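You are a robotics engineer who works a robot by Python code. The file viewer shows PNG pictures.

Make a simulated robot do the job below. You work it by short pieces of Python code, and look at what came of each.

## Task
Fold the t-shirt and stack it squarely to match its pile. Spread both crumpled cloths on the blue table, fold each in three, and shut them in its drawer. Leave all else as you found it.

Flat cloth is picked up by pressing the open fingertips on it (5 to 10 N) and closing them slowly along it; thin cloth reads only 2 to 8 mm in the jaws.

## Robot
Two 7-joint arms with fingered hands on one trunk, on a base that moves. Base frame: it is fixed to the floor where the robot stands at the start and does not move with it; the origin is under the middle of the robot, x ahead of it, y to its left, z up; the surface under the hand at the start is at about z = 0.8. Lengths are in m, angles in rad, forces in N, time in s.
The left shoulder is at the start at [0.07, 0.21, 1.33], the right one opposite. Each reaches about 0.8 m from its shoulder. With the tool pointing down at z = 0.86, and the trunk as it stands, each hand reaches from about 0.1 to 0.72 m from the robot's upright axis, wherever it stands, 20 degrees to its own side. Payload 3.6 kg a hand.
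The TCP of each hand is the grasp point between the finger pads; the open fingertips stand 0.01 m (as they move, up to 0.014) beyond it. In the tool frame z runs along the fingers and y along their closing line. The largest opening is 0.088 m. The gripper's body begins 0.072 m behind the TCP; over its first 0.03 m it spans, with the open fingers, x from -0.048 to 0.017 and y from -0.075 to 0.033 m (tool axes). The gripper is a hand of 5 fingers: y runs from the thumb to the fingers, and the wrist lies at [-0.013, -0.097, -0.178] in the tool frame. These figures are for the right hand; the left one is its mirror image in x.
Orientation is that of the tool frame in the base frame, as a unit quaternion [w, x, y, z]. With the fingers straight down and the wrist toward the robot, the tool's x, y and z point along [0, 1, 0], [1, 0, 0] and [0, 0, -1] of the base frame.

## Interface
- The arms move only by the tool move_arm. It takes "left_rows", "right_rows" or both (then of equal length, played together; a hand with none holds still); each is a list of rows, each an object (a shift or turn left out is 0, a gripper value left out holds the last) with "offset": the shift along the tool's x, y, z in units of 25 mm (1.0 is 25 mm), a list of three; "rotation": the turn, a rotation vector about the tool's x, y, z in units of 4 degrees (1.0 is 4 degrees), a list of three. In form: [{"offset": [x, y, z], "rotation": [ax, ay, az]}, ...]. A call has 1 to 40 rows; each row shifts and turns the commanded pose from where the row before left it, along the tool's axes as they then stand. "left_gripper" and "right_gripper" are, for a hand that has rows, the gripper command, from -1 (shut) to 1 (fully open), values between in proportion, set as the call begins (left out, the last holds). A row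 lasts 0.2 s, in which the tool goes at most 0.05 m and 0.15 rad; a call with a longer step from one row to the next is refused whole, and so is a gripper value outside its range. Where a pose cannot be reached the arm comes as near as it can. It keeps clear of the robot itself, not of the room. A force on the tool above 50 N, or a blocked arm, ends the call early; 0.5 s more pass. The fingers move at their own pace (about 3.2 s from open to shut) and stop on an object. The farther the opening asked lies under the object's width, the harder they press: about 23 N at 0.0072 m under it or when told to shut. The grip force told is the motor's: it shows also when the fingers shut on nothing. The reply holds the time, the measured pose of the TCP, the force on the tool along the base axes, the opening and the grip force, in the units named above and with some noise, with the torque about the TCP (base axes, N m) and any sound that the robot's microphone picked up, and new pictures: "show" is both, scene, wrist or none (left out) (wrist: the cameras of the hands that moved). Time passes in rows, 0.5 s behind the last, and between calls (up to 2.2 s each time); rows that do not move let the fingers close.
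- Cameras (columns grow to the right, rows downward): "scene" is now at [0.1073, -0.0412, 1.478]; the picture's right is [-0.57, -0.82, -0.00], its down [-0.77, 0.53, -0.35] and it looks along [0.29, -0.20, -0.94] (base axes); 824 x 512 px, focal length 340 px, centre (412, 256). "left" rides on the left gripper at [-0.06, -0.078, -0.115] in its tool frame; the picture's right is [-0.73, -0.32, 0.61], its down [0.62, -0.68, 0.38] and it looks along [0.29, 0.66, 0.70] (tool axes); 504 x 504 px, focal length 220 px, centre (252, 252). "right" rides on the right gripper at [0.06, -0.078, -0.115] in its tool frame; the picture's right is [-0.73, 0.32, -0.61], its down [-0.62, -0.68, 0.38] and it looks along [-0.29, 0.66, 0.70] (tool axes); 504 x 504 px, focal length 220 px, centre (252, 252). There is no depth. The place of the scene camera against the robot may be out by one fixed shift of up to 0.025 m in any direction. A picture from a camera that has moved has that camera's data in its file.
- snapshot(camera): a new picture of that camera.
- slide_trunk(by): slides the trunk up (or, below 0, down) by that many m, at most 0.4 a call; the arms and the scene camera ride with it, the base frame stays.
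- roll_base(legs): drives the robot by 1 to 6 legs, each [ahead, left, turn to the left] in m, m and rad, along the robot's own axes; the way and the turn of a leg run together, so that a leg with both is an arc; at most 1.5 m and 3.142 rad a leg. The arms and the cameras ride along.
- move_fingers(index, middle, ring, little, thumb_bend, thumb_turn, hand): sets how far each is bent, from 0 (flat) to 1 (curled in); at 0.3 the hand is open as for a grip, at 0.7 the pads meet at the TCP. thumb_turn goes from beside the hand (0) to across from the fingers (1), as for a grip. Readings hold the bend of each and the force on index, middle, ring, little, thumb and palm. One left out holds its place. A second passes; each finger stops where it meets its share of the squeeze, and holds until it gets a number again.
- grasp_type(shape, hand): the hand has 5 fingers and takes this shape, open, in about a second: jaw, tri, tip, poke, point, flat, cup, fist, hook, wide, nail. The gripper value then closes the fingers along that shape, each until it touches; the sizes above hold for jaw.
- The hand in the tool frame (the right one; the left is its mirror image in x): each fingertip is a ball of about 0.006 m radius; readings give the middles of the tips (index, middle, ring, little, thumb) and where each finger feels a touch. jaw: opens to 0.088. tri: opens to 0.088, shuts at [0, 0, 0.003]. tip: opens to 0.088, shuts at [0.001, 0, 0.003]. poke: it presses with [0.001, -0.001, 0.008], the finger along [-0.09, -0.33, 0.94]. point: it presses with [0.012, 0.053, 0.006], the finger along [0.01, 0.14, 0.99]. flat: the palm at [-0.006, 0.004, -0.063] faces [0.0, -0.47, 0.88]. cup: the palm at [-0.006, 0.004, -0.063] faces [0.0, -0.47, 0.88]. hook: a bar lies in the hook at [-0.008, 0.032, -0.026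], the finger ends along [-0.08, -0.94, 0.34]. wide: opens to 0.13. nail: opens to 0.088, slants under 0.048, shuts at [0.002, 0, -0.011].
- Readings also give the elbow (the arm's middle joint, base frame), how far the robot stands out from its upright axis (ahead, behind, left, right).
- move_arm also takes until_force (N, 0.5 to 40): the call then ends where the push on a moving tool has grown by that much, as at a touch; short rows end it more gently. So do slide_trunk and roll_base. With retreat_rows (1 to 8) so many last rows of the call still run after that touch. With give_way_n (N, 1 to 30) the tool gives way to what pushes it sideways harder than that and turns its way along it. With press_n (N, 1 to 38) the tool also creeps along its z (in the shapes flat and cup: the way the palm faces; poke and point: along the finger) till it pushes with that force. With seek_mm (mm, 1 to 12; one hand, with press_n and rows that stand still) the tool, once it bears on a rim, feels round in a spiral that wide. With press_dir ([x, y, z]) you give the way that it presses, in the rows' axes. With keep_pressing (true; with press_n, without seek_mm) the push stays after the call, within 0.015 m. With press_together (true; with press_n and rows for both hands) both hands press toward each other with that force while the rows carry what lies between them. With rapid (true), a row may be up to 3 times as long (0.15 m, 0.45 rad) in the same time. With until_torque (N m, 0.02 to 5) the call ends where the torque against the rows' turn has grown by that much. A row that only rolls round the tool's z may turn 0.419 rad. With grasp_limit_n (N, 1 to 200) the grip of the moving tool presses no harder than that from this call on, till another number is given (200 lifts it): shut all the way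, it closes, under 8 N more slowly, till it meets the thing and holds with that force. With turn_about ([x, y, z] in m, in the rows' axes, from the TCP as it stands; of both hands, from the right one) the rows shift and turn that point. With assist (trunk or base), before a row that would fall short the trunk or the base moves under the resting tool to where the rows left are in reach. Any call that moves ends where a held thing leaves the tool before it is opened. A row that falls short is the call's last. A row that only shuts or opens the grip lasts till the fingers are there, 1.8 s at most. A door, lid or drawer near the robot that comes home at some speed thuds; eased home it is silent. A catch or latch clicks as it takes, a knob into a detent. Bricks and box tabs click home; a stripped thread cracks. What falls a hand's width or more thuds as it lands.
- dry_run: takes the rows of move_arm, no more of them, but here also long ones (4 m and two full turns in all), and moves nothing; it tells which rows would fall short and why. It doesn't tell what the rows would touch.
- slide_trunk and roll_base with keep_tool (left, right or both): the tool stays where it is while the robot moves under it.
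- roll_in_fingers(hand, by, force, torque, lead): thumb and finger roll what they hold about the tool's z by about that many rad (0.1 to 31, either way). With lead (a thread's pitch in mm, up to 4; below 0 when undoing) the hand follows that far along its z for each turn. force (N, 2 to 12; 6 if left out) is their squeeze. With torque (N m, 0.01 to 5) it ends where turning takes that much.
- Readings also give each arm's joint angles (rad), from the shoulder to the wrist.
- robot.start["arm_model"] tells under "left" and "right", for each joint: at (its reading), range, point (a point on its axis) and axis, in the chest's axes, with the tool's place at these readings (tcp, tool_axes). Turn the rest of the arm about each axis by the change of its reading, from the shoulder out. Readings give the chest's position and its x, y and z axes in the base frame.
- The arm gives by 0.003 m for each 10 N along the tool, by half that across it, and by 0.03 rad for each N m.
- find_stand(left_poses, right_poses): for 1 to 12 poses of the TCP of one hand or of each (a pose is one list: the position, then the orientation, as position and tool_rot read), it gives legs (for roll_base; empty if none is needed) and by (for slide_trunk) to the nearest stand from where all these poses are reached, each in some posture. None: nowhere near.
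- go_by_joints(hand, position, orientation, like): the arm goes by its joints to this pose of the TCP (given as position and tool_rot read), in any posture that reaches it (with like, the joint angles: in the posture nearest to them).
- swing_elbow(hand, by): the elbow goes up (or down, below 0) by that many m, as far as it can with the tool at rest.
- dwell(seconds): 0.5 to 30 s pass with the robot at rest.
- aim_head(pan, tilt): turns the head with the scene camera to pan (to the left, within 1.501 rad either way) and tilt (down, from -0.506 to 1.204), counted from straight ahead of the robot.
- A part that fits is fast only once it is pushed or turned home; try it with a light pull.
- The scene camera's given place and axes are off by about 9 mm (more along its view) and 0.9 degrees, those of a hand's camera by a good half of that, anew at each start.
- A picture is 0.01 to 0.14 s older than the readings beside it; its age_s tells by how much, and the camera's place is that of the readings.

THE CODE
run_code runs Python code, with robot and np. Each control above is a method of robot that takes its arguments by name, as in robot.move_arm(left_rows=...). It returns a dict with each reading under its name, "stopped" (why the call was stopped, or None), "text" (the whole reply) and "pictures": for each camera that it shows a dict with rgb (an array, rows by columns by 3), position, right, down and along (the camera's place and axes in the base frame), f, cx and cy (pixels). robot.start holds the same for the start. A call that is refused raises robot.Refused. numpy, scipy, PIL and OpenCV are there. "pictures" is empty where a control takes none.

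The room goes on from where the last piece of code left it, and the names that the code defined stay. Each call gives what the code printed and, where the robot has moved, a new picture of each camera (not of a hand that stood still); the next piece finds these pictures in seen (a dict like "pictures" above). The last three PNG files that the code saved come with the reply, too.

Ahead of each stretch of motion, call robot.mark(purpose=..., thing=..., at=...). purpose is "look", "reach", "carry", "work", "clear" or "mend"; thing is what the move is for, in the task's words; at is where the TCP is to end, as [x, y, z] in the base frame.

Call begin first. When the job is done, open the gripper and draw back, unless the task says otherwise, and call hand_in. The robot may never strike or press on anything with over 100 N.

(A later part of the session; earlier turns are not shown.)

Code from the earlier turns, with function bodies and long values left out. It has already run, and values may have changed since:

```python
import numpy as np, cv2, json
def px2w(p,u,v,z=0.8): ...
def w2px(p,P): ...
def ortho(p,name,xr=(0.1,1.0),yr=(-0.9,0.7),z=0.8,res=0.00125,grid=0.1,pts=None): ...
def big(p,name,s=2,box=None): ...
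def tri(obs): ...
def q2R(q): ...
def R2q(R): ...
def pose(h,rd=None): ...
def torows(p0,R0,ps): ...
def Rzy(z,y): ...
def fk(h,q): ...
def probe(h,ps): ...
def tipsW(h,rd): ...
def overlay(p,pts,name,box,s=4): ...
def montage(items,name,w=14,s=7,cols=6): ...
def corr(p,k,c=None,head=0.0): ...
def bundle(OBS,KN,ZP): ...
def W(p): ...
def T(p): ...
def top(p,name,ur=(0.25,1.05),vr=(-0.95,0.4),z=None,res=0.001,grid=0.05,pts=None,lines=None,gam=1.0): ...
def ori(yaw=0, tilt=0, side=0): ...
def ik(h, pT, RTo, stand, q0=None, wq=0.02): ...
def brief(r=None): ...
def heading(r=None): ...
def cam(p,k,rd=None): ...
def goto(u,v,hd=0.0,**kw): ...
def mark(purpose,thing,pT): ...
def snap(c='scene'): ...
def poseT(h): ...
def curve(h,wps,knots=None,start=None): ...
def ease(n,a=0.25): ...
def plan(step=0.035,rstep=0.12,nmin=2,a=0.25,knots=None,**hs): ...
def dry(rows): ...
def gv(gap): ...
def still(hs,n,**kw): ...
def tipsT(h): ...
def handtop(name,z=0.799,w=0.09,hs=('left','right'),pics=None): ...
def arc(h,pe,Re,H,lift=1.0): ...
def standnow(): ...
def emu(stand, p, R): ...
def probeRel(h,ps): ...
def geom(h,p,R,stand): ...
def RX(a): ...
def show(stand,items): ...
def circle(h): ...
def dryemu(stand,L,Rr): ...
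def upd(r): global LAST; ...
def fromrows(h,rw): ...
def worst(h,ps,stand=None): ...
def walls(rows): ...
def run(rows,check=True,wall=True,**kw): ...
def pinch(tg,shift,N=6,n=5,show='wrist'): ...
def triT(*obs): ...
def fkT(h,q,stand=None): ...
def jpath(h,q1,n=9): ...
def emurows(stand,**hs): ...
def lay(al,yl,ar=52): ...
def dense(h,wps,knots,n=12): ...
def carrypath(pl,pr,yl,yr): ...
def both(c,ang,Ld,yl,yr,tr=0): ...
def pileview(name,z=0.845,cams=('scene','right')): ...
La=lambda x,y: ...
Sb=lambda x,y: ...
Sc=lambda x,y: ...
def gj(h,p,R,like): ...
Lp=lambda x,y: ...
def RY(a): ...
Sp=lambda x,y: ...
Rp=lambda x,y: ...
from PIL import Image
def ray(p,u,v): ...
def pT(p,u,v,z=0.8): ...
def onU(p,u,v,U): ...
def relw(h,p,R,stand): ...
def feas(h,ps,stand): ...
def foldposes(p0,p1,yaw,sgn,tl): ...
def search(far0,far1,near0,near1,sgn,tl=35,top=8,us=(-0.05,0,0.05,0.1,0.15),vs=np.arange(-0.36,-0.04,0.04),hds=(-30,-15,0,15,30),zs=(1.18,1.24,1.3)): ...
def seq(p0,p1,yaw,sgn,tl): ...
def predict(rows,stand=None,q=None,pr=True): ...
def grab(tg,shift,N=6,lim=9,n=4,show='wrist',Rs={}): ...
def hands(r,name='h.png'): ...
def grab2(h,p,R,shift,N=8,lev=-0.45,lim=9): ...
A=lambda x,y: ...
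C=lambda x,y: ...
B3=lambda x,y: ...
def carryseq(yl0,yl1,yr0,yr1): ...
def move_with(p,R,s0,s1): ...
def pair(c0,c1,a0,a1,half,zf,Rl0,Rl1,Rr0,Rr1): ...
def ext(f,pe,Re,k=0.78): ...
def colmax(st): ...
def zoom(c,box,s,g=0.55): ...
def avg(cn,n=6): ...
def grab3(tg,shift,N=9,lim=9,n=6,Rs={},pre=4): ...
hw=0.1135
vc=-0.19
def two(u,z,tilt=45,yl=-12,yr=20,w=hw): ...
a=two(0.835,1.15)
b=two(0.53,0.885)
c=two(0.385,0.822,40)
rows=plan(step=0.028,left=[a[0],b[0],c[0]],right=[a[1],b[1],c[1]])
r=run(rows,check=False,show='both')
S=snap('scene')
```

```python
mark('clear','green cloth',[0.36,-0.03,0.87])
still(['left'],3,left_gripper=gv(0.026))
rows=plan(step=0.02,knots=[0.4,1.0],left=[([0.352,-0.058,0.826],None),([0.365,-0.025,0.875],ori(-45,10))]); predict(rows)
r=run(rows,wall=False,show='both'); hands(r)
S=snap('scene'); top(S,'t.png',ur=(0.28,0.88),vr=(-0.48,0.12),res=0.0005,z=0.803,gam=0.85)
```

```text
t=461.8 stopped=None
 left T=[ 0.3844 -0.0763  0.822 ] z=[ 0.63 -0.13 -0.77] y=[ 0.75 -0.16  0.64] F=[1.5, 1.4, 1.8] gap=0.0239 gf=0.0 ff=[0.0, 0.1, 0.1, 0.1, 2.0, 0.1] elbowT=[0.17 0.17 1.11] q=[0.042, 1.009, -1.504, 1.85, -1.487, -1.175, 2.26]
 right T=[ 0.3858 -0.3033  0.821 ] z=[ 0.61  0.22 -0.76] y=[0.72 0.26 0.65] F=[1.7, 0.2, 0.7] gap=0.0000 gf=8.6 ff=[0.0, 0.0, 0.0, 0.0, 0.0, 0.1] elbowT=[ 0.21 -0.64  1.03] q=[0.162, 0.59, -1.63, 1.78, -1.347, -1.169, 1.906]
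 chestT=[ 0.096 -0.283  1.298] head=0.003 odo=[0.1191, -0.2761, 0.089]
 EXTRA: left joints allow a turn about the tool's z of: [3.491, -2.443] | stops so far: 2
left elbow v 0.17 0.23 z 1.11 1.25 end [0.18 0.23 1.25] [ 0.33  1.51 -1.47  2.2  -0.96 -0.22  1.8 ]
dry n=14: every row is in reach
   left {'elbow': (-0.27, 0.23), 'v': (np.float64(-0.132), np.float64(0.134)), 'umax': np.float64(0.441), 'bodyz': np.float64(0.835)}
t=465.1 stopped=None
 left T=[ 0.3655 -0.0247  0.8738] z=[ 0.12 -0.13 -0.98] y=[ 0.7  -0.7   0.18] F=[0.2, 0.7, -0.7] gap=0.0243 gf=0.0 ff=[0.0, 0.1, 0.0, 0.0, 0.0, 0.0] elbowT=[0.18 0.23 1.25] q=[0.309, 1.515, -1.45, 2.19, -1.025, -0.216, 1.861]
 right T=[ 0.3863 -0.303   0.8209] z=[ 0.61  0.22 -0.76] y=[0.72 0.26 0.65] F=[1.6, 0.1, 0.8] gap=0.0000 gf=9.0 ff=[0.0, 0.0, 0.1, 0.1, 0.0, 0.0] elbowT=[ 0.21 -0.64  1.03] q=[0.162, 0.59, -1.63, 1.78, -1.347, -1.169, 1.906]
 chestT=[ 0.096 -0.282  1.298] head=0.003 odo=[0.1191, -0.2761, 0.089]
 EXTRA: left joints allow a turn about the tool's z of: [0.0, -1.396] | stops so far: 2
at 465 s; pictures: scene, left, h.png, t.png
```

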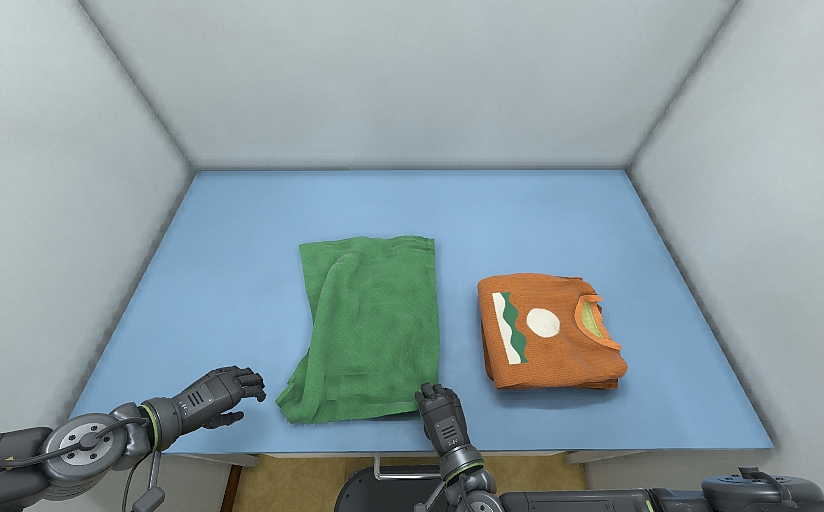

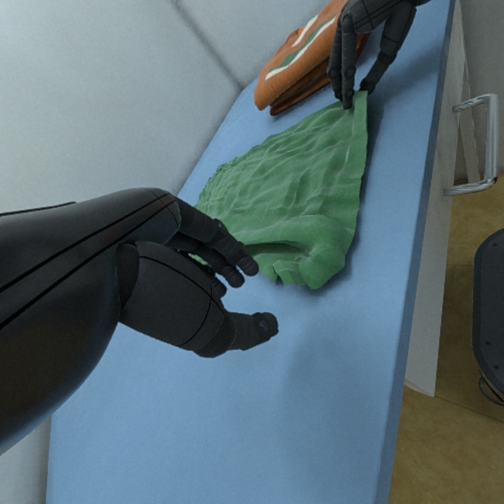

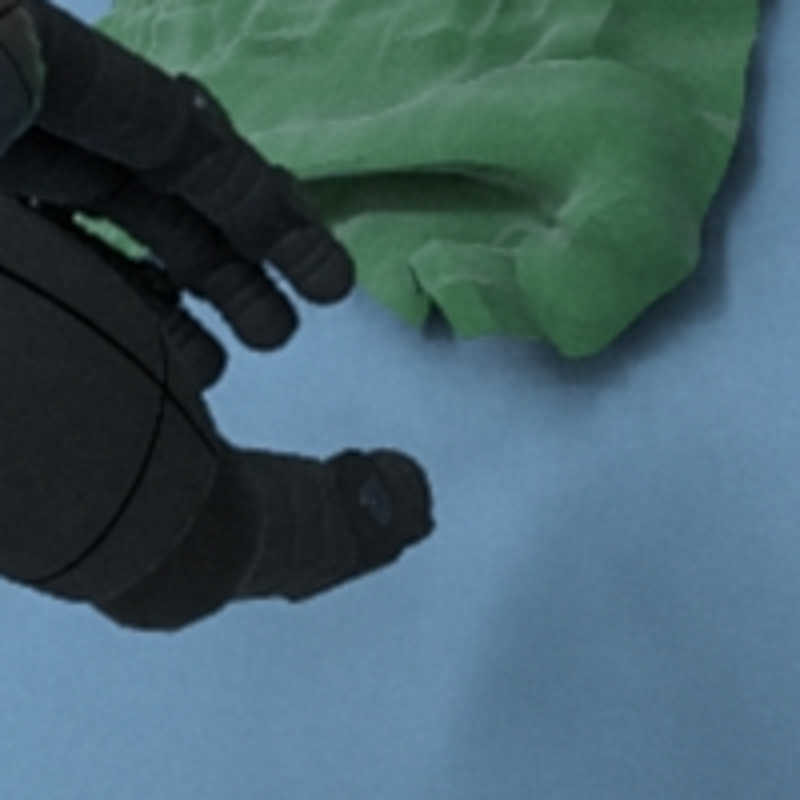

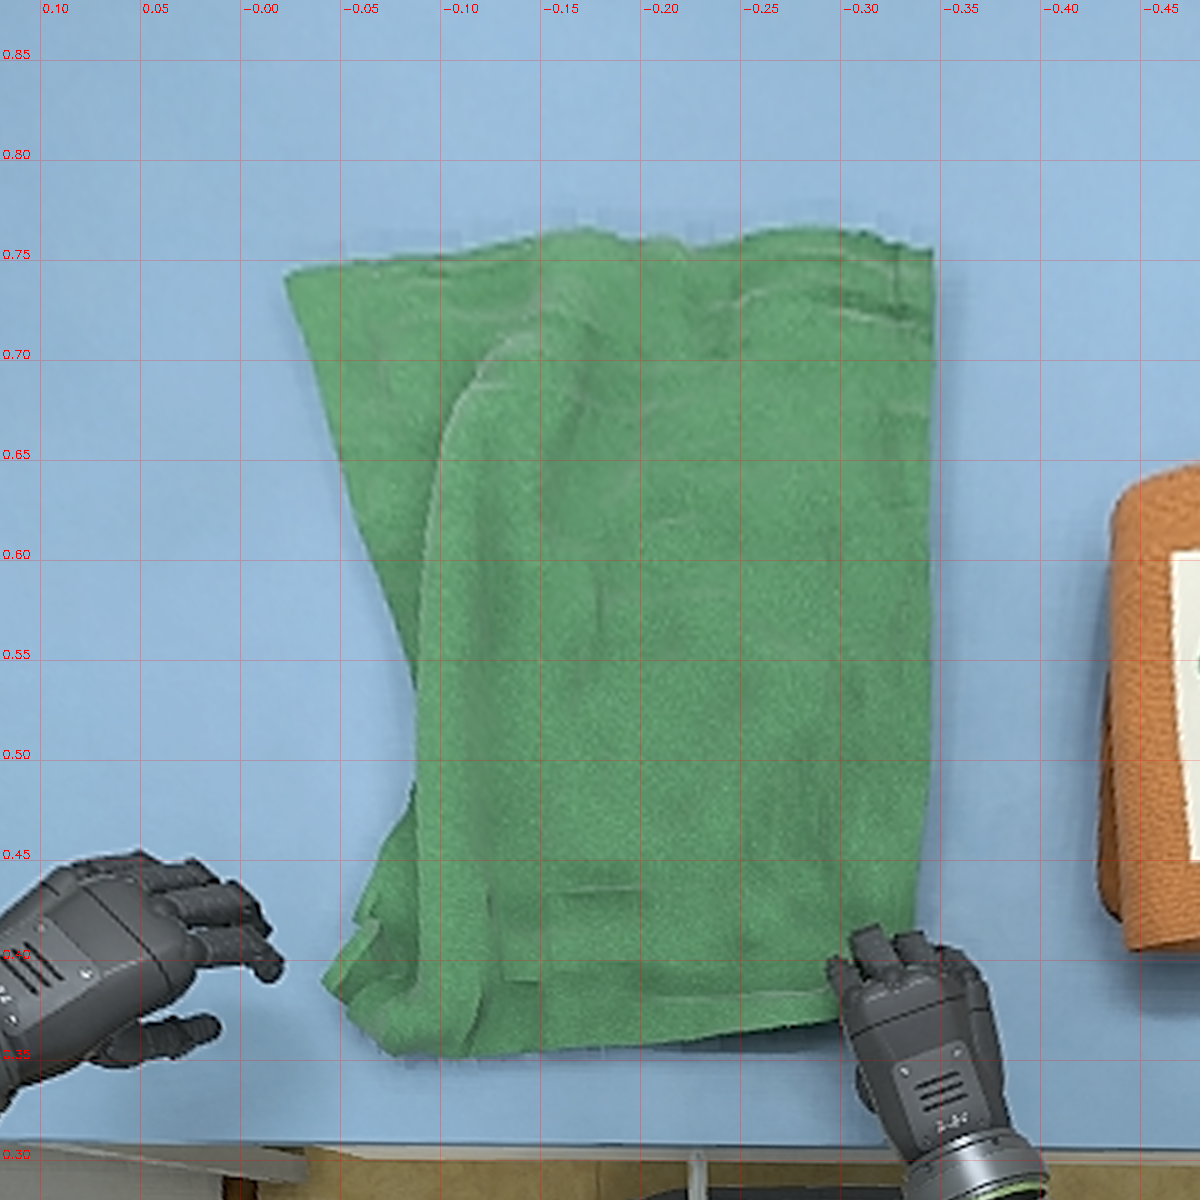

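```python
Lc=avg('left'); S=avg('scene')
Image.fromarray(np.hstack([zoom(Lc,(240,220,360,310),8,0.6),zoom(S,(265,365,345,437),10,0.6)])).save('z.png')
a=top(Lc,None,ur=(0.33,0.50),vr=(-0.15,0.0),z=0.806,res=0.00025,grid=0.02,gam=0.7); b=top(S,None,ur=(0.33,0.50),vr=(-0.15,0.0),z=0.806,res=0.00025,grid=0.02,gam=0.7)
Image.fromarray(np.hstack([a,b])).save('t.png')
```

```text
at 465 s; pictures: z.png, t.png
```

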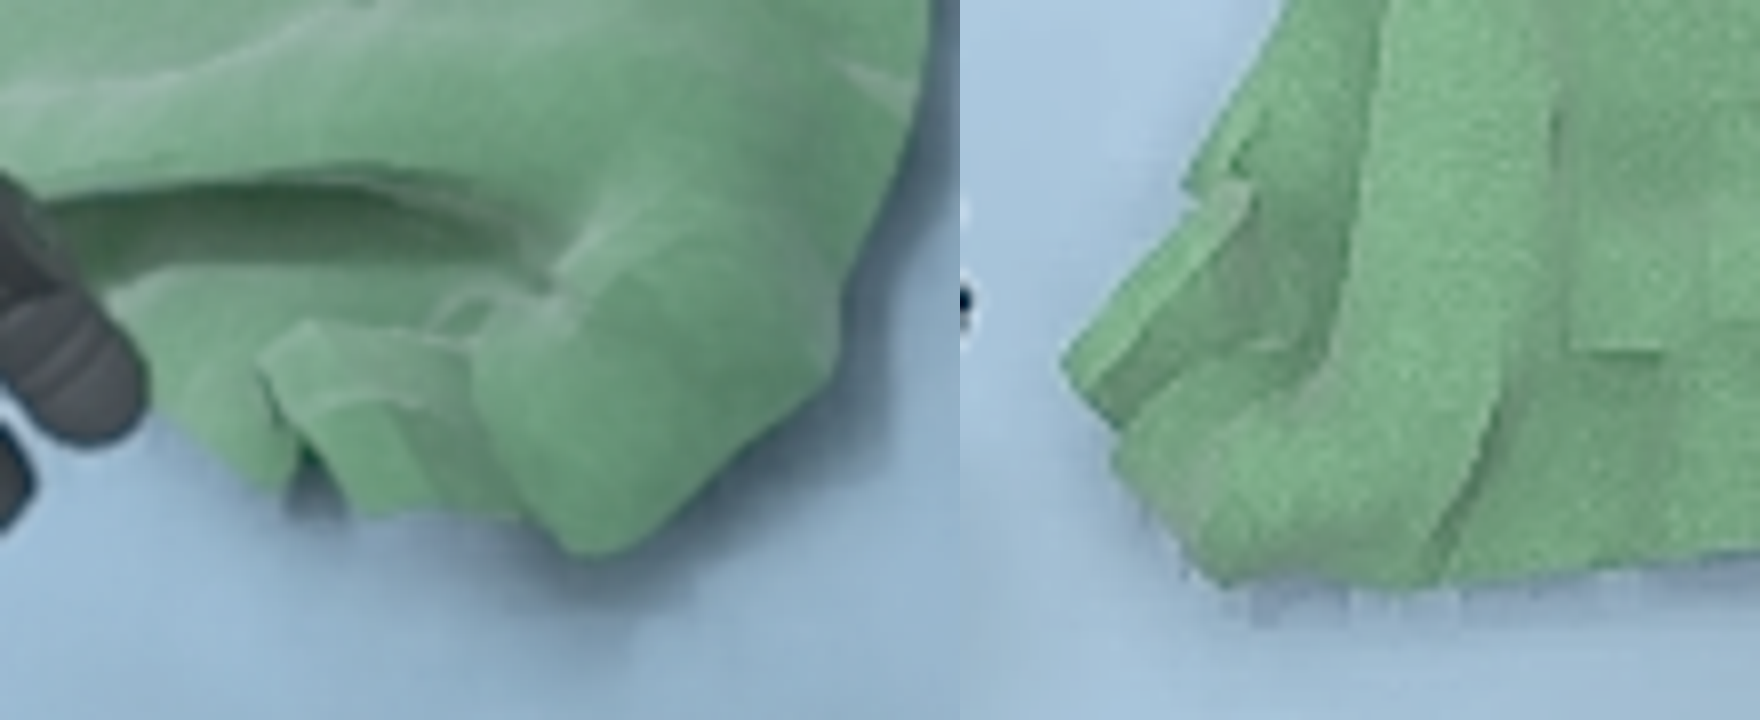

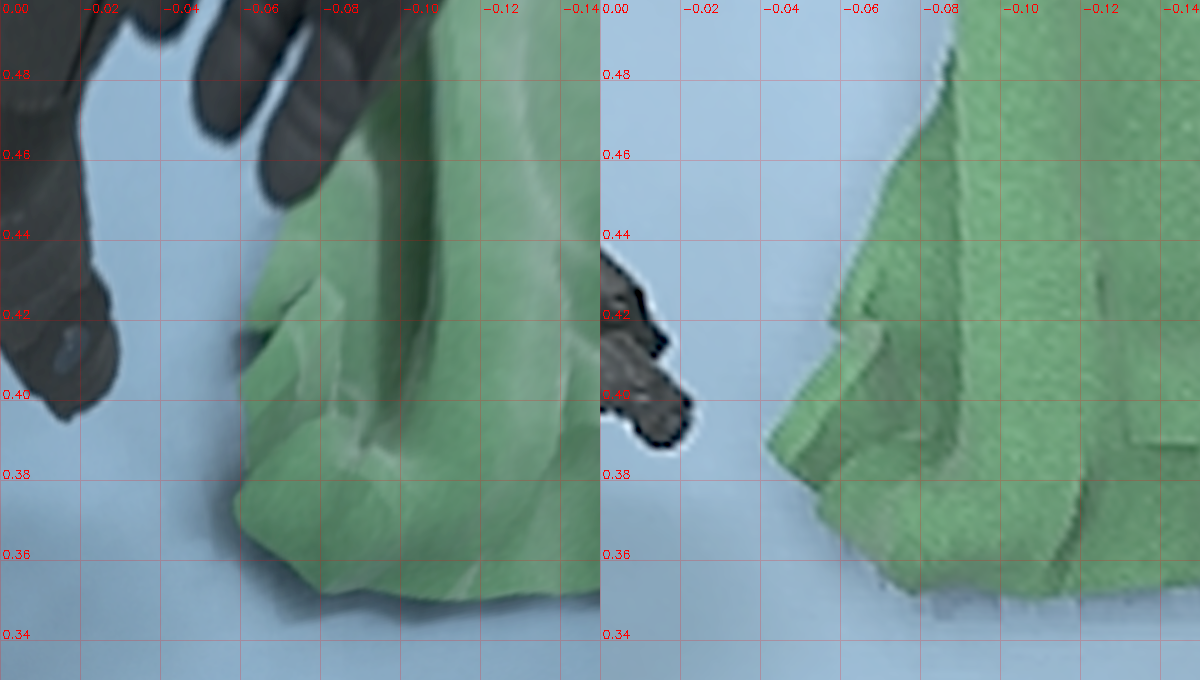

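```python
import inspect
brief()
```

```text
t=465.1 stopped=None
 left T=[ 0.3655 -0.0247  0.8738] z=[ 0.12 -0.13 -0.98] y=[ 0.7  -0.7   0.18] F=[0.2, 0.7, -0.7] gap=0.0243 gf=0.0 ff=[0.0, 0.1, 0.0, 0.0, 0.0, 0.0] elbowT=[0.18 0.23 1.25] q=[0.309, 1.515, -1.45, 2.19, -1.025, -0.216, 1.861]
 right T=[ 0.3863 -0.303   0.8209] z=[ 0.61  0.22 -0.76] y=[0.72 0.26 0.65] F=[1.6, 0.1, 0.8] gap=0.0000 gf=9.0 ff=[0.0, 0.0, 0.1, 0.1, 0.0, 0.0] elbowT=[ 0.21 -0.64  1.03] q=[0.162, 0.59, -1.63, 1.78, -1.347, -1.169, 1.906]
 chestT=[ 0.096 -0.282  1.298] head=0.003 odo=[0.1191, -0.2761, 0.089]
 EXTRA: left joints allow a turn about the tool's z of: [0.0, -1.396] | stops so far: 2
at 465 s; pictures: none, as the robot has not moved
```

```python
cS=avg('scene',6); cL=avg('left',6); cR=avg('right',4)
top(cS,'a.png',ur=(0.28,0.85),vr=(-0.45,0.2),z=0.802,res=0.0007,grid=0.05,gam=0.7)
Image.fromarray(np.hstack([zoom(cL,(0,0,504,504),2,0.7),zoom(cR,(0,0,504,504),2,0.7)])).save('b.png')
top(cL,'c.png',ur=(0.30,0.56),vr=(-0.2,0.08),z=0.803,res=0.0003,grid=0.02,gam=0.7,pts=tipsT('left'))
```

```text
at 465 s; pictures: a.png, c.png
```

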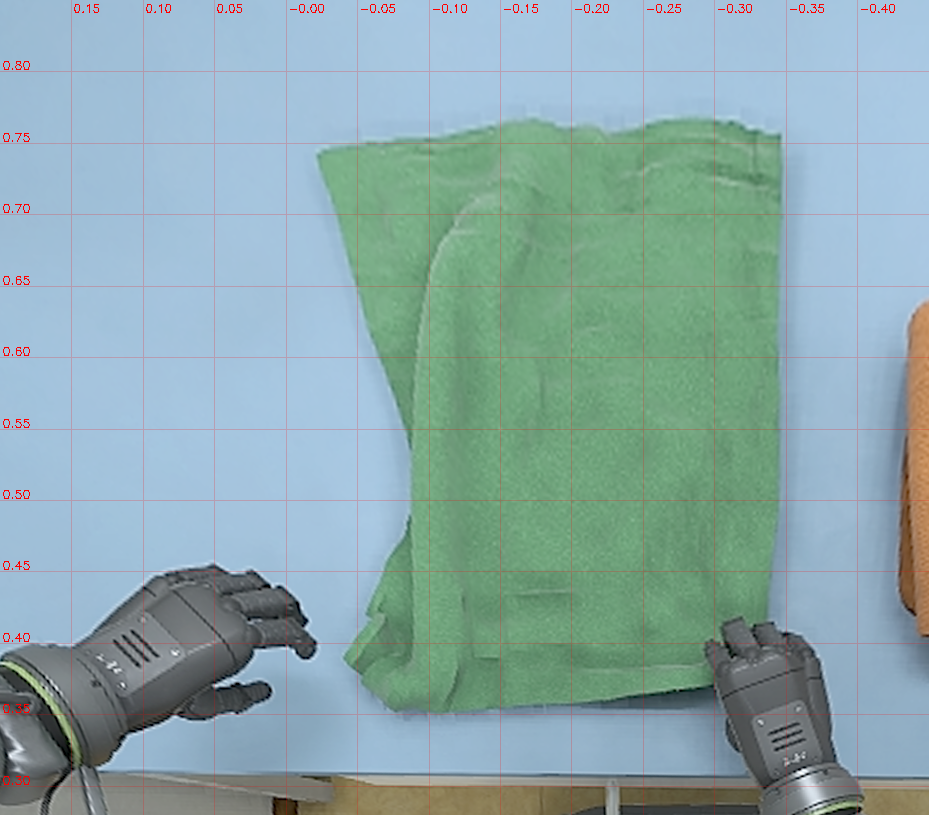

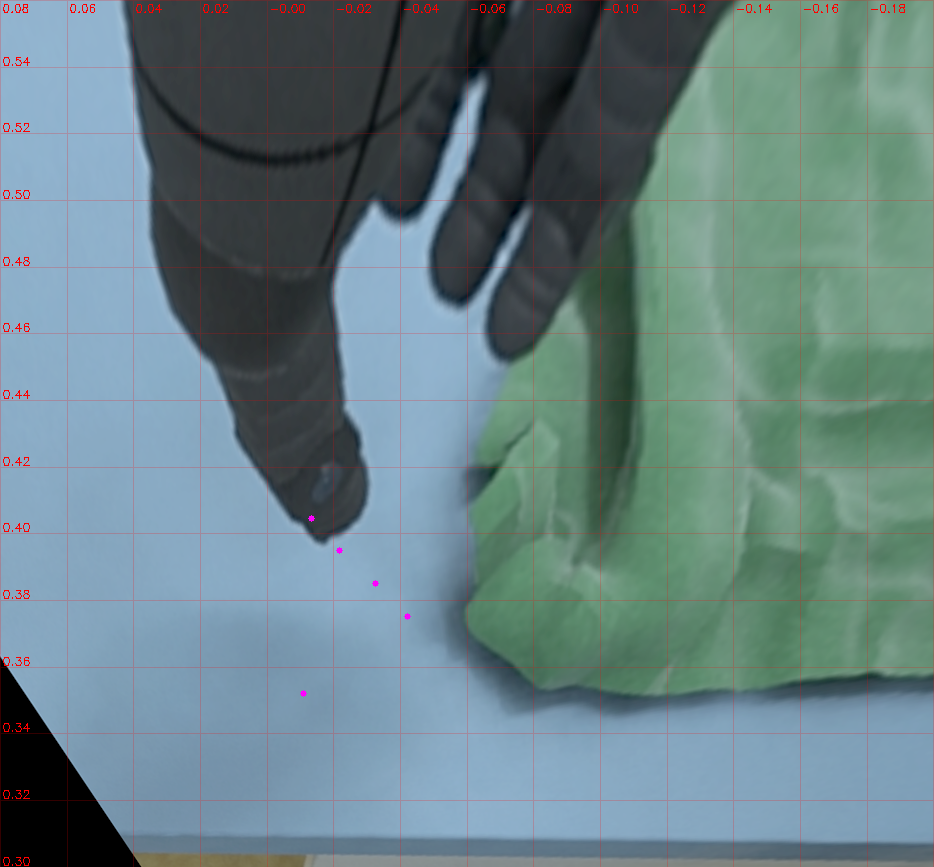

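```python
uvS,_=w2px(cS,W(np.array([0.39,-0.06,0.81]))); uvL,_=w2px(cL,W(np.array([0.39,-0.06,0.81])));print(uvS,uvL)
bS=(int(uvS[0])-35,int(uvS[1])-35,int(uvS[0])+35,int(uvS[1])+35); bL=(int(uvL[0])-70,int(uvL[1])-70,int(uvL[0])+70,int(uvL[1])+70)
print(bS,bL)
Image.fromarray(np.hstack([zoom(cS,bS,12,0.8),zoom(cL,bL,6,0.6)])).save('a.png')
Image.fromarray(zoom(cL,(0,0,504,504),2,0.7)).save('b.png')
```

```text
[284.84935342 399.79678422] [295.4214195  283.75950356]
(249, 364, 319, 434) (225, 213, 365, 353)
at 465 s; pictures: a.png, b.png
```

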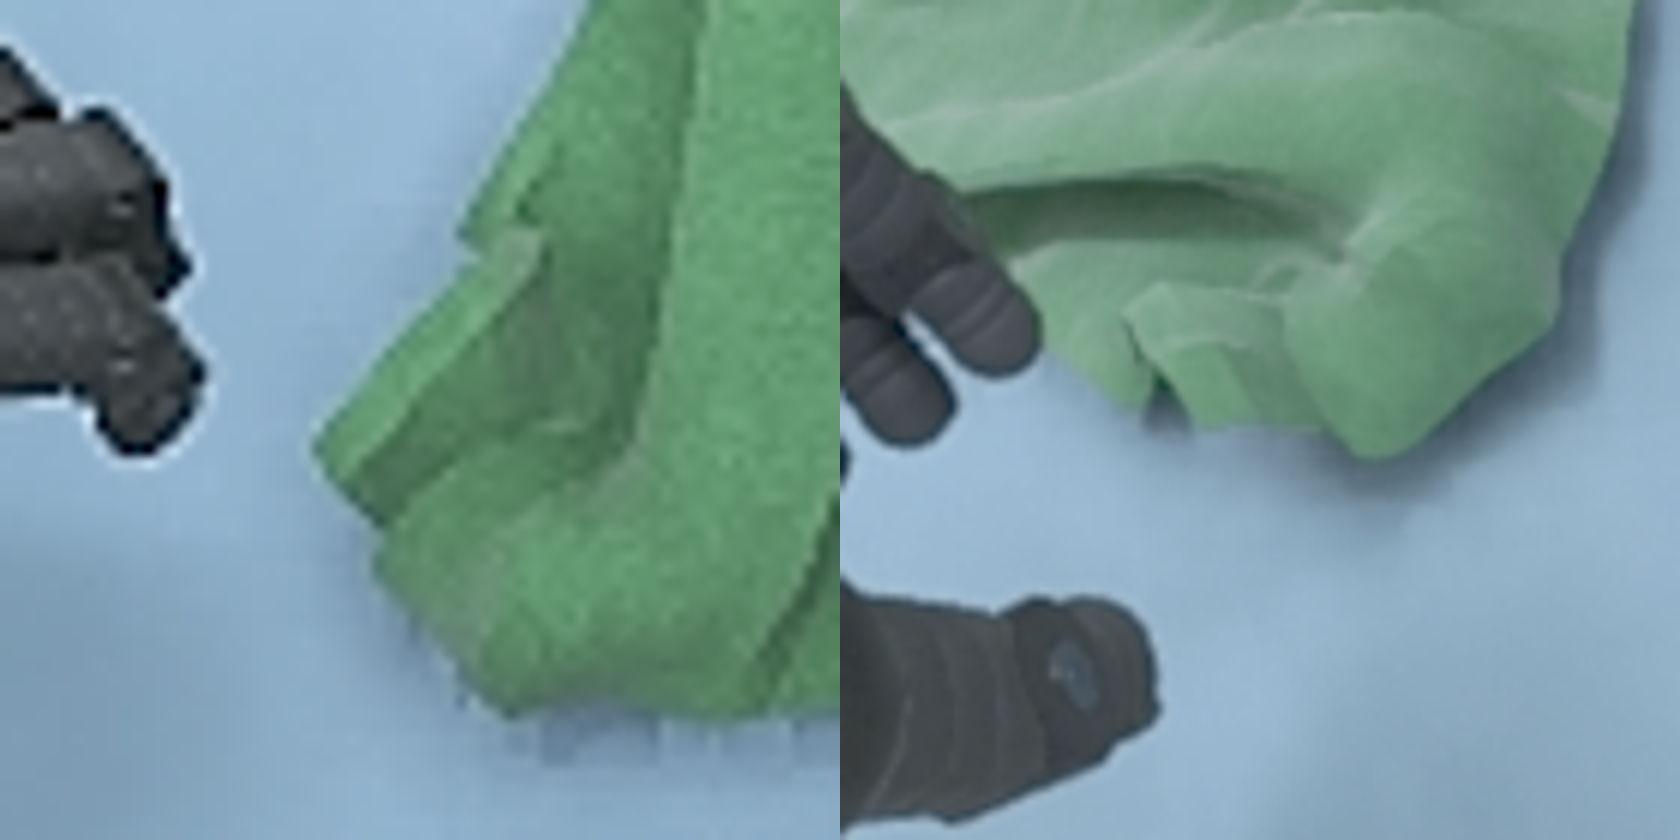

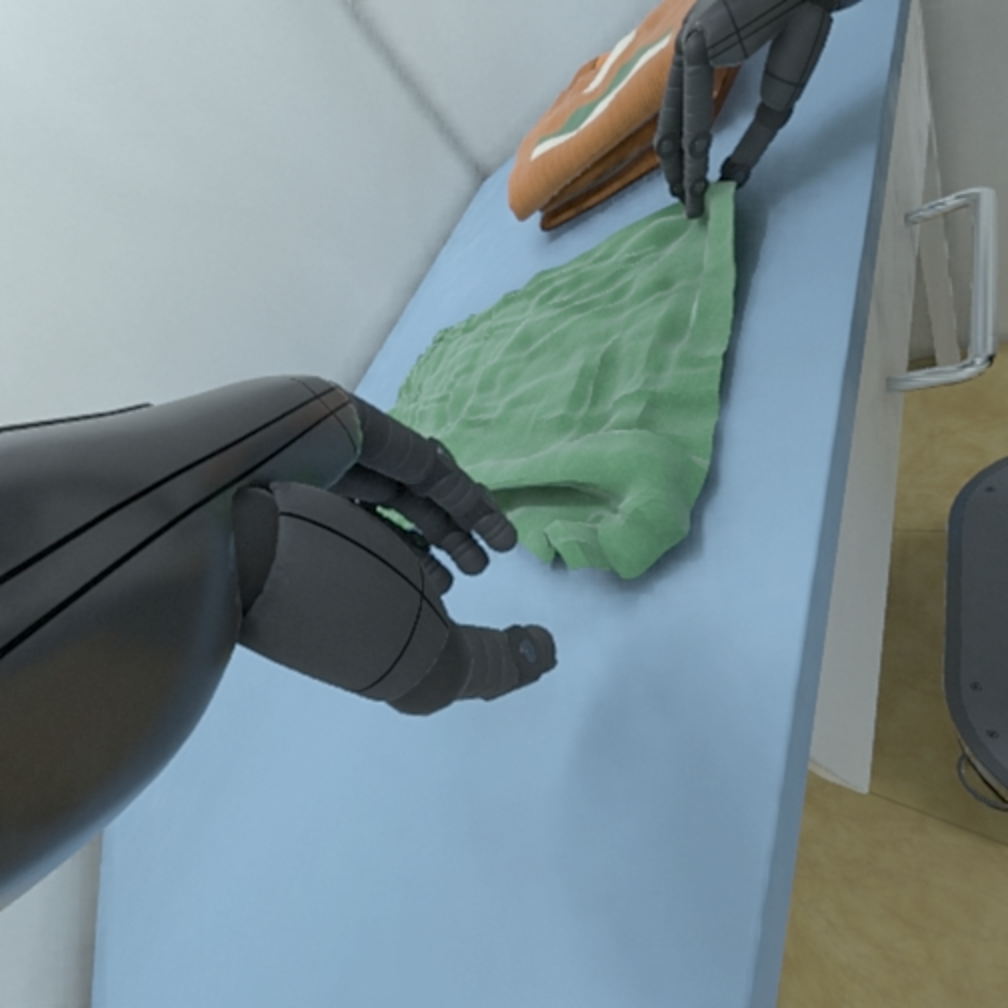

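```python
S=lambda x,y:(cS,249+x/12,364+y/12); Lc=lambda x,y:(cL,225+(x-840)/6,213+y/6)
for a,b in [((318,445),(1290,300)),((318,445),(1380,455)),((318,445),(1335,430)),((540,230),(1160,285)),((378,570),(1380,460)),((460,238),(1140,410)),((510,715),(1550,325))]:
    try: print(a,b,triT(S(*a),Lc(*b)))
    except Exception as e: print(e)
```

```text
(318, 445) (1290, 300) (array([ 0.374, -0.061,  0.843]), [[2.3, 4.3], [-10.4, 2.9]])
(318, 445) (1380, 455) (array([ 0.378, -0.052,  0.814]), [[2.7, 5.7], [-13.1, 2.9]])
(318, 445) (1335, 430) (array([ 0.379, -0.053,  0.82 ]), [[2.3, 4.3], [-10.2, 2.6]])
(540, 230) (1160, 285) (array([ 0.414, -0.077,  0.82 ]), [[1.0, 1.4], [-3.0, 1.0]])
(378, 570) (1380, 460) (array([ 0.37 , -0.057,  0.81 ]), [[0.2, 0.4], [-1.0, 0.3]])
(460, 238) (1140, 410) (array([ 0.417, -0.06 ,  0.809]), [[0.5, 0.5], [-1.2, 0.5]])
(510, 715) (1550, 325) (array([ 0.351, -0.079,  0.809]), [[0.1, 0.2], [-0.3, 0.1]])
at 465 s; pictures: none, as the robot has not moved
```

```python
g=cL['rgb'].astype(float)
sub=g[bL[1]:bL[3],bL[0]:bL[2]]
gg=sub[...,1]; gg=np.clip((gg-70)/(190-70),0,1)*255
im=cv2.resize(np.dstack([gg]*3).astype(np.uint8),None,fx=8,fy=8,interpolation=cv2.INTER_CUBIC)
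for a,col in [((318,445),(255,0,0)),((540,230),(0,0,255)),((380,525),(0,160,0)),((360,480),(255,0,255))]:
    for z in np.arange(0.80,0.851,0.01):
        P=px2w(*S(*a),z); uv,_=w2px(cL,P)
        q=(int((uv[0]-bL[0])*8),int((uv[1]-bL[1])*8)); cv2.circle(im,q,3,col,-1); cv2.putText(im,'%.2f'%z,(q[0]+4,q[1]),cv2.FONT_HERSHEY_SIMPLEX,0.4,col,1)
Image.fromarray(im).save('a.png'); print(T(cL['position']),T(cS['position']))
```

```text
[ 0.2679465  -0.00338789  0.96199347] [ 0.24824078 -0.28573928  1.45546126]
at 465 s; pictures: a.png
```

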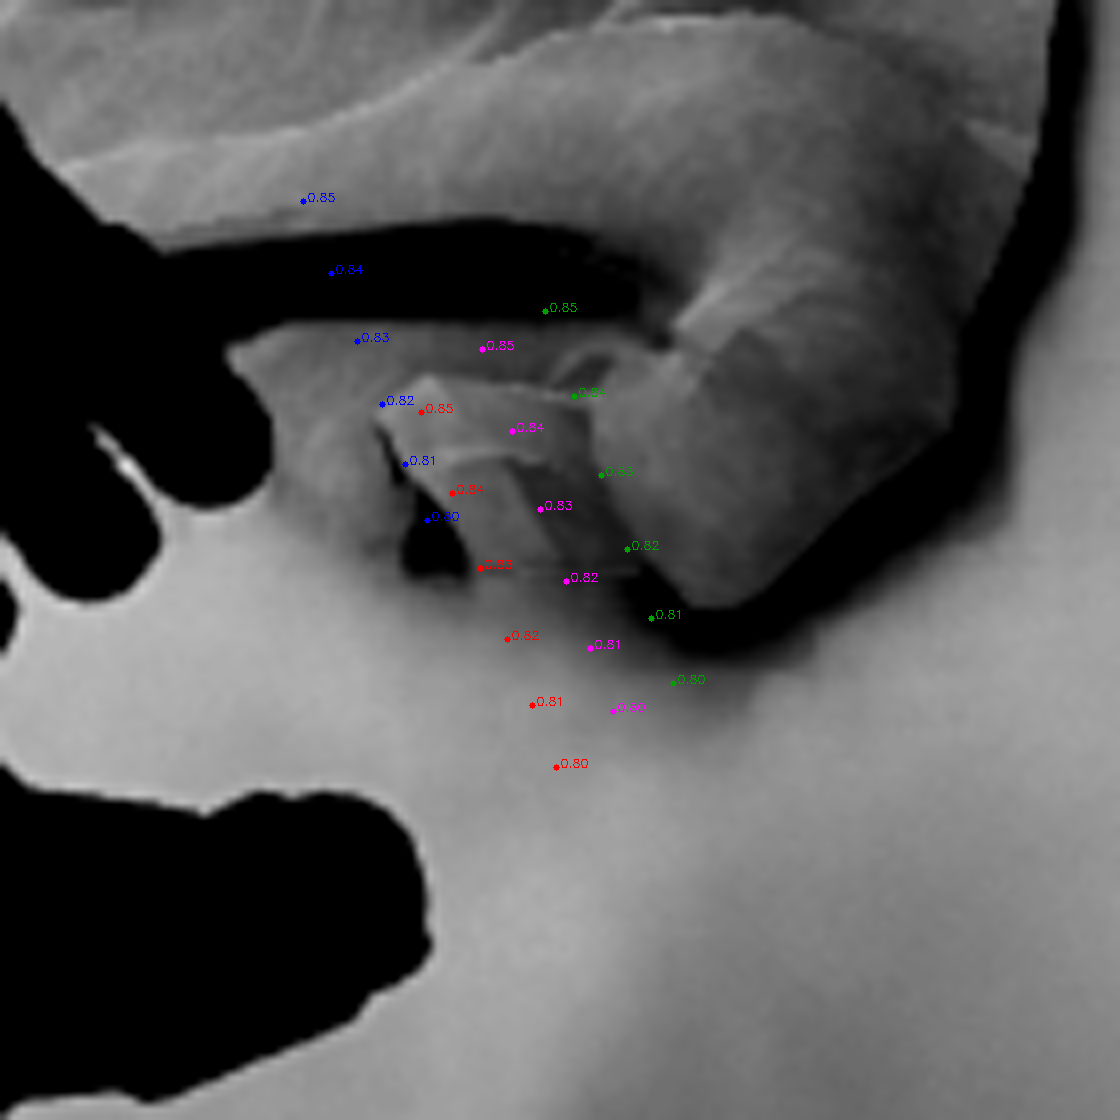

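```python
for yaw,tilt in [(-30,0),(-30,10),(-20,5)]:
    R=ori(yaw,tilt)
    rows=plan(left=[((0.378,-0.048,0.862),R),((0.383,-0.055,0.8125),R),((0.38,-0.03,0.84),R),((0.375,-0.002,0.835),ori(-20,30))],step=0.02)
    print(yaw,tilt,dry(rows),walls(rows)); predict(rows)
print(robot.start['arm_model']['left'])
```

```text
dry n=31: every row is in reach
   left {'elbow': (-0.27, 0.23), 'v': (np.float64(-0.102), np.float64(0.132)), 'umax': np.float64(0.459), 'bodyz': np.float64(0.867)}
-30 0 True True
left elbow v 0.21 0.24 z 1.18 1.25 end [0.18 0.22 1.19] [ 0.1   1.3  -1.51  1.94 -1.52 -0.91  2.43]
dry n=23: every row is in reach
   left {'elbow': (-0.26, 0.23), 'v': (np.float64(-0.101), np.float64(0.132)), 'umax': np.float64(0.458), 'bodyz': np.float64(0.867)}
-30 10 True True
left elbow v 0.21 0.24 z 1.18 1.25 end [0.18 0.22 1.19] [ 0.1   1.3  -1.51  1.94 -1.52 -0.91  2.43]
dry n=31: every row is in reach
   left {'elbow': (-0.28, 0.23), 'v': (np.float64(-0.106), np.float64(0.133)), 'umax': np.float64(0.456), 'bodyz': np.float64(0.867)}
-20 5 True True
left elbow v 0.21 0.24 z 1.17 1.25 end [0.18 0.22 1.19] [ 0.1   1.3  -1.52  1.94 -1.51 -0.91  2.43]
{'at': [-0.01745, -0.09268, -0.67178, 1.89368, -0.46356, -1.40482, 0.60196], 'range': [[-1.15192, 2.96706], [-0.40143, 2.56563], [-2.56563, 2.56563], [0.03491, 2.51327], [-2.86234, 2.86234], [-1.41372, 1.41372], [-3.00197, 3.00197]], 'point': [[0.0689, 0.1447, -0.0001], [0.0689, 0.2126, -0.0002], [0.0674, 0.2039, -0.0918], [0.0866, 0.1656, -0.3042], [0.1632, 0.1053, -0.2978], [0.3113, -0.0051, -0.2266], [0.3445, -0.0052, -0.2705]], 'axis': [[0.0, -1.0, 0.0018], [0.9999, 0.0, -0.0166], [0.0165, 0.0944, 0.9954], [-0.6211, -0.7792, 0.0842], [-0.7483, 0.5577, -0.3592], [-0.4514, -0.8249, -0.3403], [-0.6031, 0.0009, 0.7977]], 'slides':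 [False, False, False, False, False, False, False], 'tcp': [0.4085, -0.0179, -0.4043], 'tool_axes': [[-0.0003, 1.0, -0.0014], [1.0, 0.0003, 0.0016], [0.0016, -0.0014, -1.0]]}
at 465 s; pictures: scene
```

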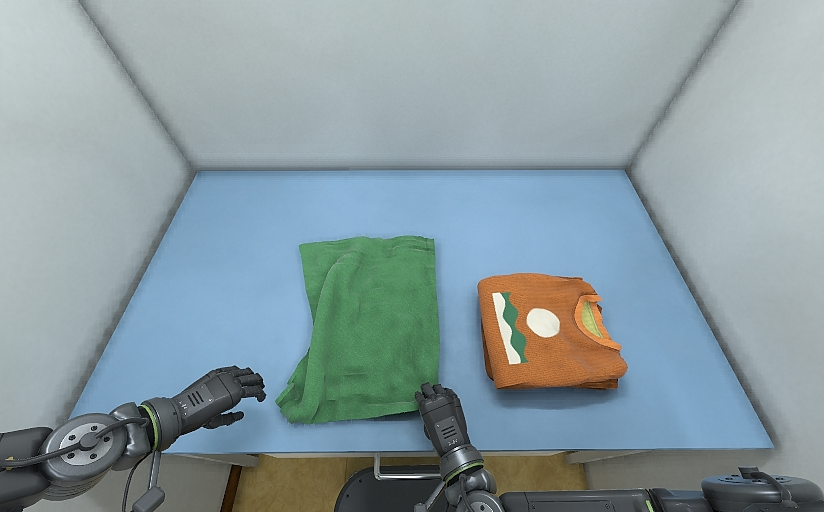

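```python
mark('reach','green cloth, near-left corner',(0.383,-0.054,0.8125))
R=ori(-30,2)
run(plan(left=[((0.378,-0.046,0.866),R),((0.383,-0.054,0.846),R)],step=0.012),left_gripper=gv(0.042),show='wrist')
c=avg('left',3)
top(c,'a.png',ur=(0.32,0.48),vr=(-0.14,0.02),z=0.815,res=0.0002,grid=0.02,gam=0.7,pts=tipsT('left'))
print(tipsT('left'))
```

```text
dry n=10: every row is in reach
   left {'elbow': (-0.27, 0.23), 'v': (np.float64(-0.101), np.float64(0.132)), 'umax': np.float64(0.459), 'bodyz': np.float64(0.923)}
t=467.6 stopped=None
 left T=[ 0.3836 -0.0534  0.8459] z=[ 0.03 -0.01 -1.  ] y=[ 0.86 -0.5   0.03] F=[0.2, 0.8, -0.6] gap=0.0392 gf=0.2 ff=[0.0, 0.0, 0.0, 0.0, 0.0, 0.0] elbowT=[0.21 0.22 1.2 ] q=[0.419, 1.319, -1.529, 2.22, -0.255, -0.59, 1.299]
 right T=[ 0.3863 -0.3032  0.8209] z=[ 0.61  0.22 -0.76] y=[0.72 0.26 0.65] F=[1.9, 0.1, 0.7] gap=0.0000 gf=9.4 ff=[0.0, 0.0, 0.0, 0.0, 0.0, 0.1] elbowT=[ 0.21 -0.64  1.03] q=[0.162, 0.59, -1.63, 1.78, -1.346, -1.169, 1.906]
 chestT=[ 0.096 -0.282  1.298] head=0.003 odo=[0.1191, -0.2761, 0.089]
 EXTRA: left joints allow a turn about the tool's z of: [0.524, -0.873] | stops so far: 2
[[ 0.40436975 -0.07145332  0.84306507]
 [ 0.410708   -0.05952347  0.84318942]
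 [ 0.41835802 -0.04767428  0.847156  ]
 [ 0.42666954 -0.0361128   0.85674928]
 [ 0.35981799 -0.03947949  0.84159723]]
at 468 s; pictures: scene, left, a.png
```

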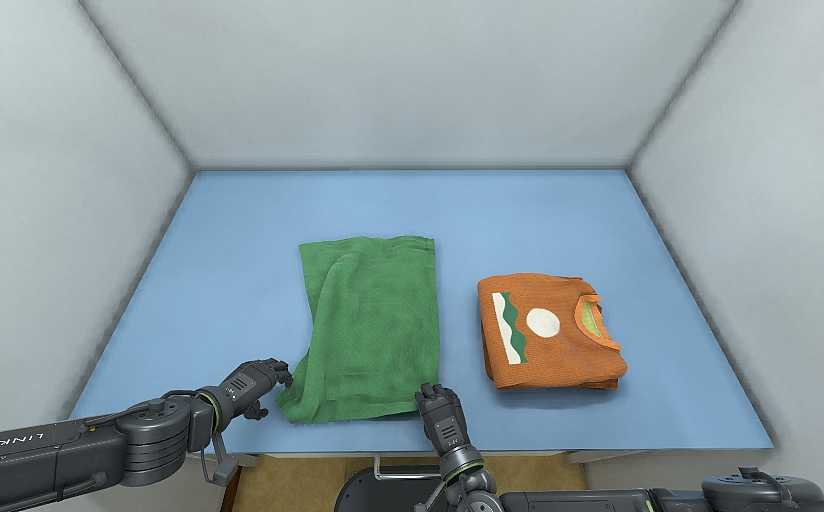

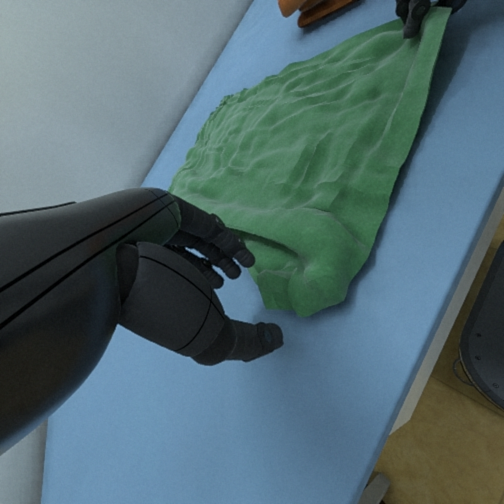

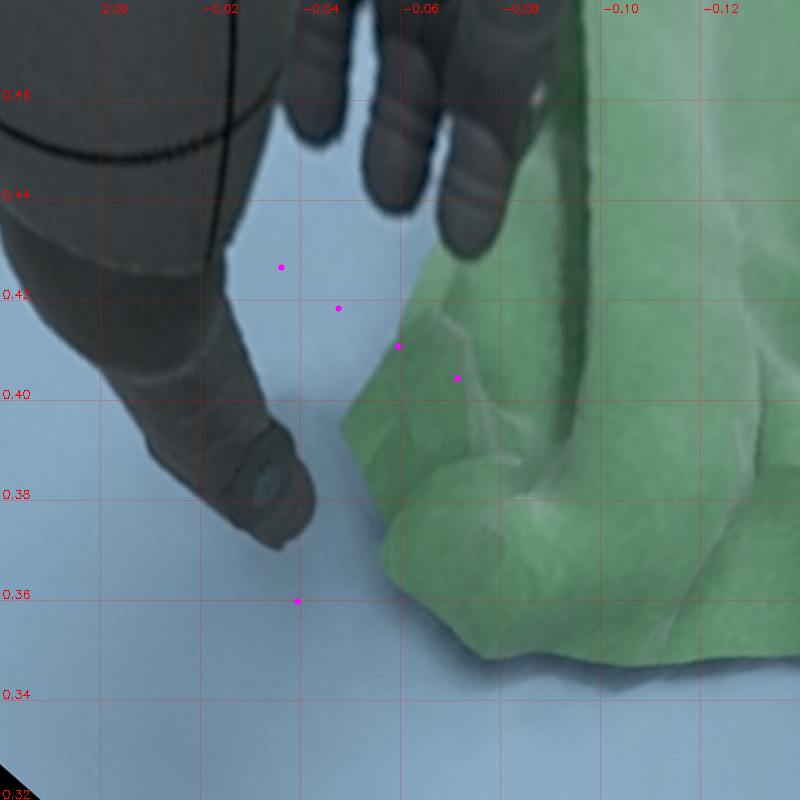

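```python
r=grab3({'left':(0.381,-0.058,0.8135)},{'left':0.003},N=8,lim=9)
c=avg('left',3); big(c,'a.png',3,(130,180,400,420))
```

```text
dry n=4: every row is in reach
   left {'elbow': (-0.27, 0.22), 'v': (np.float64(-0.105), np.float64(0.068)), 'umax': np.float64(0.459), 'bodyz': np.float64(0.891)}
t=468.9 stopped=None
 left T=[ 0.3811 -0.0581  0.8139] z=[ 0.03 -0.01 -1.  ] y=[ 0.86 -0.5   0.03] F=[0.0, 1.0, 0.0] gap=0.0392 gf=0.1 ff=[0.0, 0.0, 0.0, 0.0, 0.1, 0.0] elbowT=[0.21 0.21 1.18] q=[0.36, 1.237, -1.517, 2.115, -0.344, -0.574, 1.353]
 right T=[ 0.3863 -0.3032  0.8209] z=[ 0.61  0.22 -0.76] y=[0.72 0.26 0.65] F=[1.9, 0.1, 0.5] gap=0.0000 gf=9.7 ff=[0.1, 0.1, 0.1, 0.1, 0.0, 0.0] elbowT=[ 0.21 -0.64  1.03] q=[0.162, 0.59, -1.63, 1.78, -1.346, -1.169, 1.906]
 chestT=[ 0.096 -0.282  1.298] head=0.003 odo=[0.1191, -0.2761, 0.089]
 EXTRA: left joints allow a turn about the tool's z of: [0.873, -1.047] | stops so far: 2
   left {'elbow': (-0.27, 0.21), 'v': (np.float64(-0.106), np.float64(0.064)), 'umax': np.float64(0.457), 'bodyz': np.float64(0.891)}
t=470.0 stopped=None
 left T=[ 0.3802 -0.0588  0.8108] z=[ 0.03 -0.01 -1.  ] y=[ 0.86 -0.5   0.03] F=[0.4, 1.3, 10.0] gap=0.0400 gf=0.0 ff=[0.0, 0.1, 0.0, 0.1, 9.9, 0.1] elbowT=[0.21 0.21 1.18] q=[0.36, 1.229, -1.517, 2.103, -0.335, -0.572, 1.346]
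 right T=[ 0.3858 -0.3036  0.8209] z=[ 0.61  0.23 -0.76] y=[0.72 0.25 0.65] F=[1.8, 0.0, 0.8] gap=0.0000 gf=9.0 ff=[0.0, 0.1, 0.0, 0.1, 0.0, 0.0] elbowT=[ 0.21 -0.64  1.03] q=[0.162, 0.59, -1.63, 1.778, -1.347, -1.169, 1.908]
 chestT=[ 0.095 -0.283  1.298] head=0.003 odo=[0.1191, -0.2761, 0.089]
 EXTRA: left joints allow a turn about the tool's z of: [0.873, -1.047] | stops so far: 2
[[ 0.4009 -0.0769  0.8078]
 [ 0.4072 -0.065   0.808 ]
 [ 0.4149 -0.0531  0.8119]
 [ 0.4233 -0.0416  0.8215]
 [ 0.3564 -0.0449  0.8066]]
   left {'elbow': (-0.27, 0.21), 'v': (np.float64(-0.108), np.float64(0.063)), 'umax': np.float64(0.459), 'bodyz': np.float64(0.889)}
t=474.2 stopped=None
 left T=[ 0.3822 -0.0601  0.811 ] z=[ 0.03 -0.01 -1.  ] y=[ 0.86 -0.5   0.03] F=[-2.4, 2.0, 9.3] gap=0.0000 gf=9.4 ff=[0.0, 0.0, 0.0, 0.0, 8.6, 0.0] elbowT=[0.21 0.21 1.18] q=[0.36, 1.225, -1.513, 2.101, -0.333, -0.572, 1.344]
 right T=[ 0.3858 -0.3031  0.8209] z=[ 0.61  0.22 -0.76] y=[0.72 0.26 0.65] F=[1.8, -0.2, 0.8] gap=0.0000 gf=9.3 ff=[0.0, 0.1, 0.1, 0.0, 0.0, 0.0] elbowT=[ 0.21 -0.64  1.03] q=[0.164, 0.588, -1.63, 1.778, -1.346, -1.169, 1.906]
 chestT=[ 0.095 -0.283  1.298] head=0.003 odo=[0.1191, -0.2761, 0.089]
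 EXTRA: left joints allow a turn about the tool's z of: [0.873, -1.047] | stops so far: 2
[[ 0.3806 -0.0656  0.8075]
 [ 0.3868 -0.0509  0.808 ]
 [ 0.3921 -0.0385  0.81  ]
 [ 0.3997 -0.0289  0.8211]
 [ 0.3761 -0.0543  0.8078]]
at 474 s; pictures: scene, left, h.png, a.png
```

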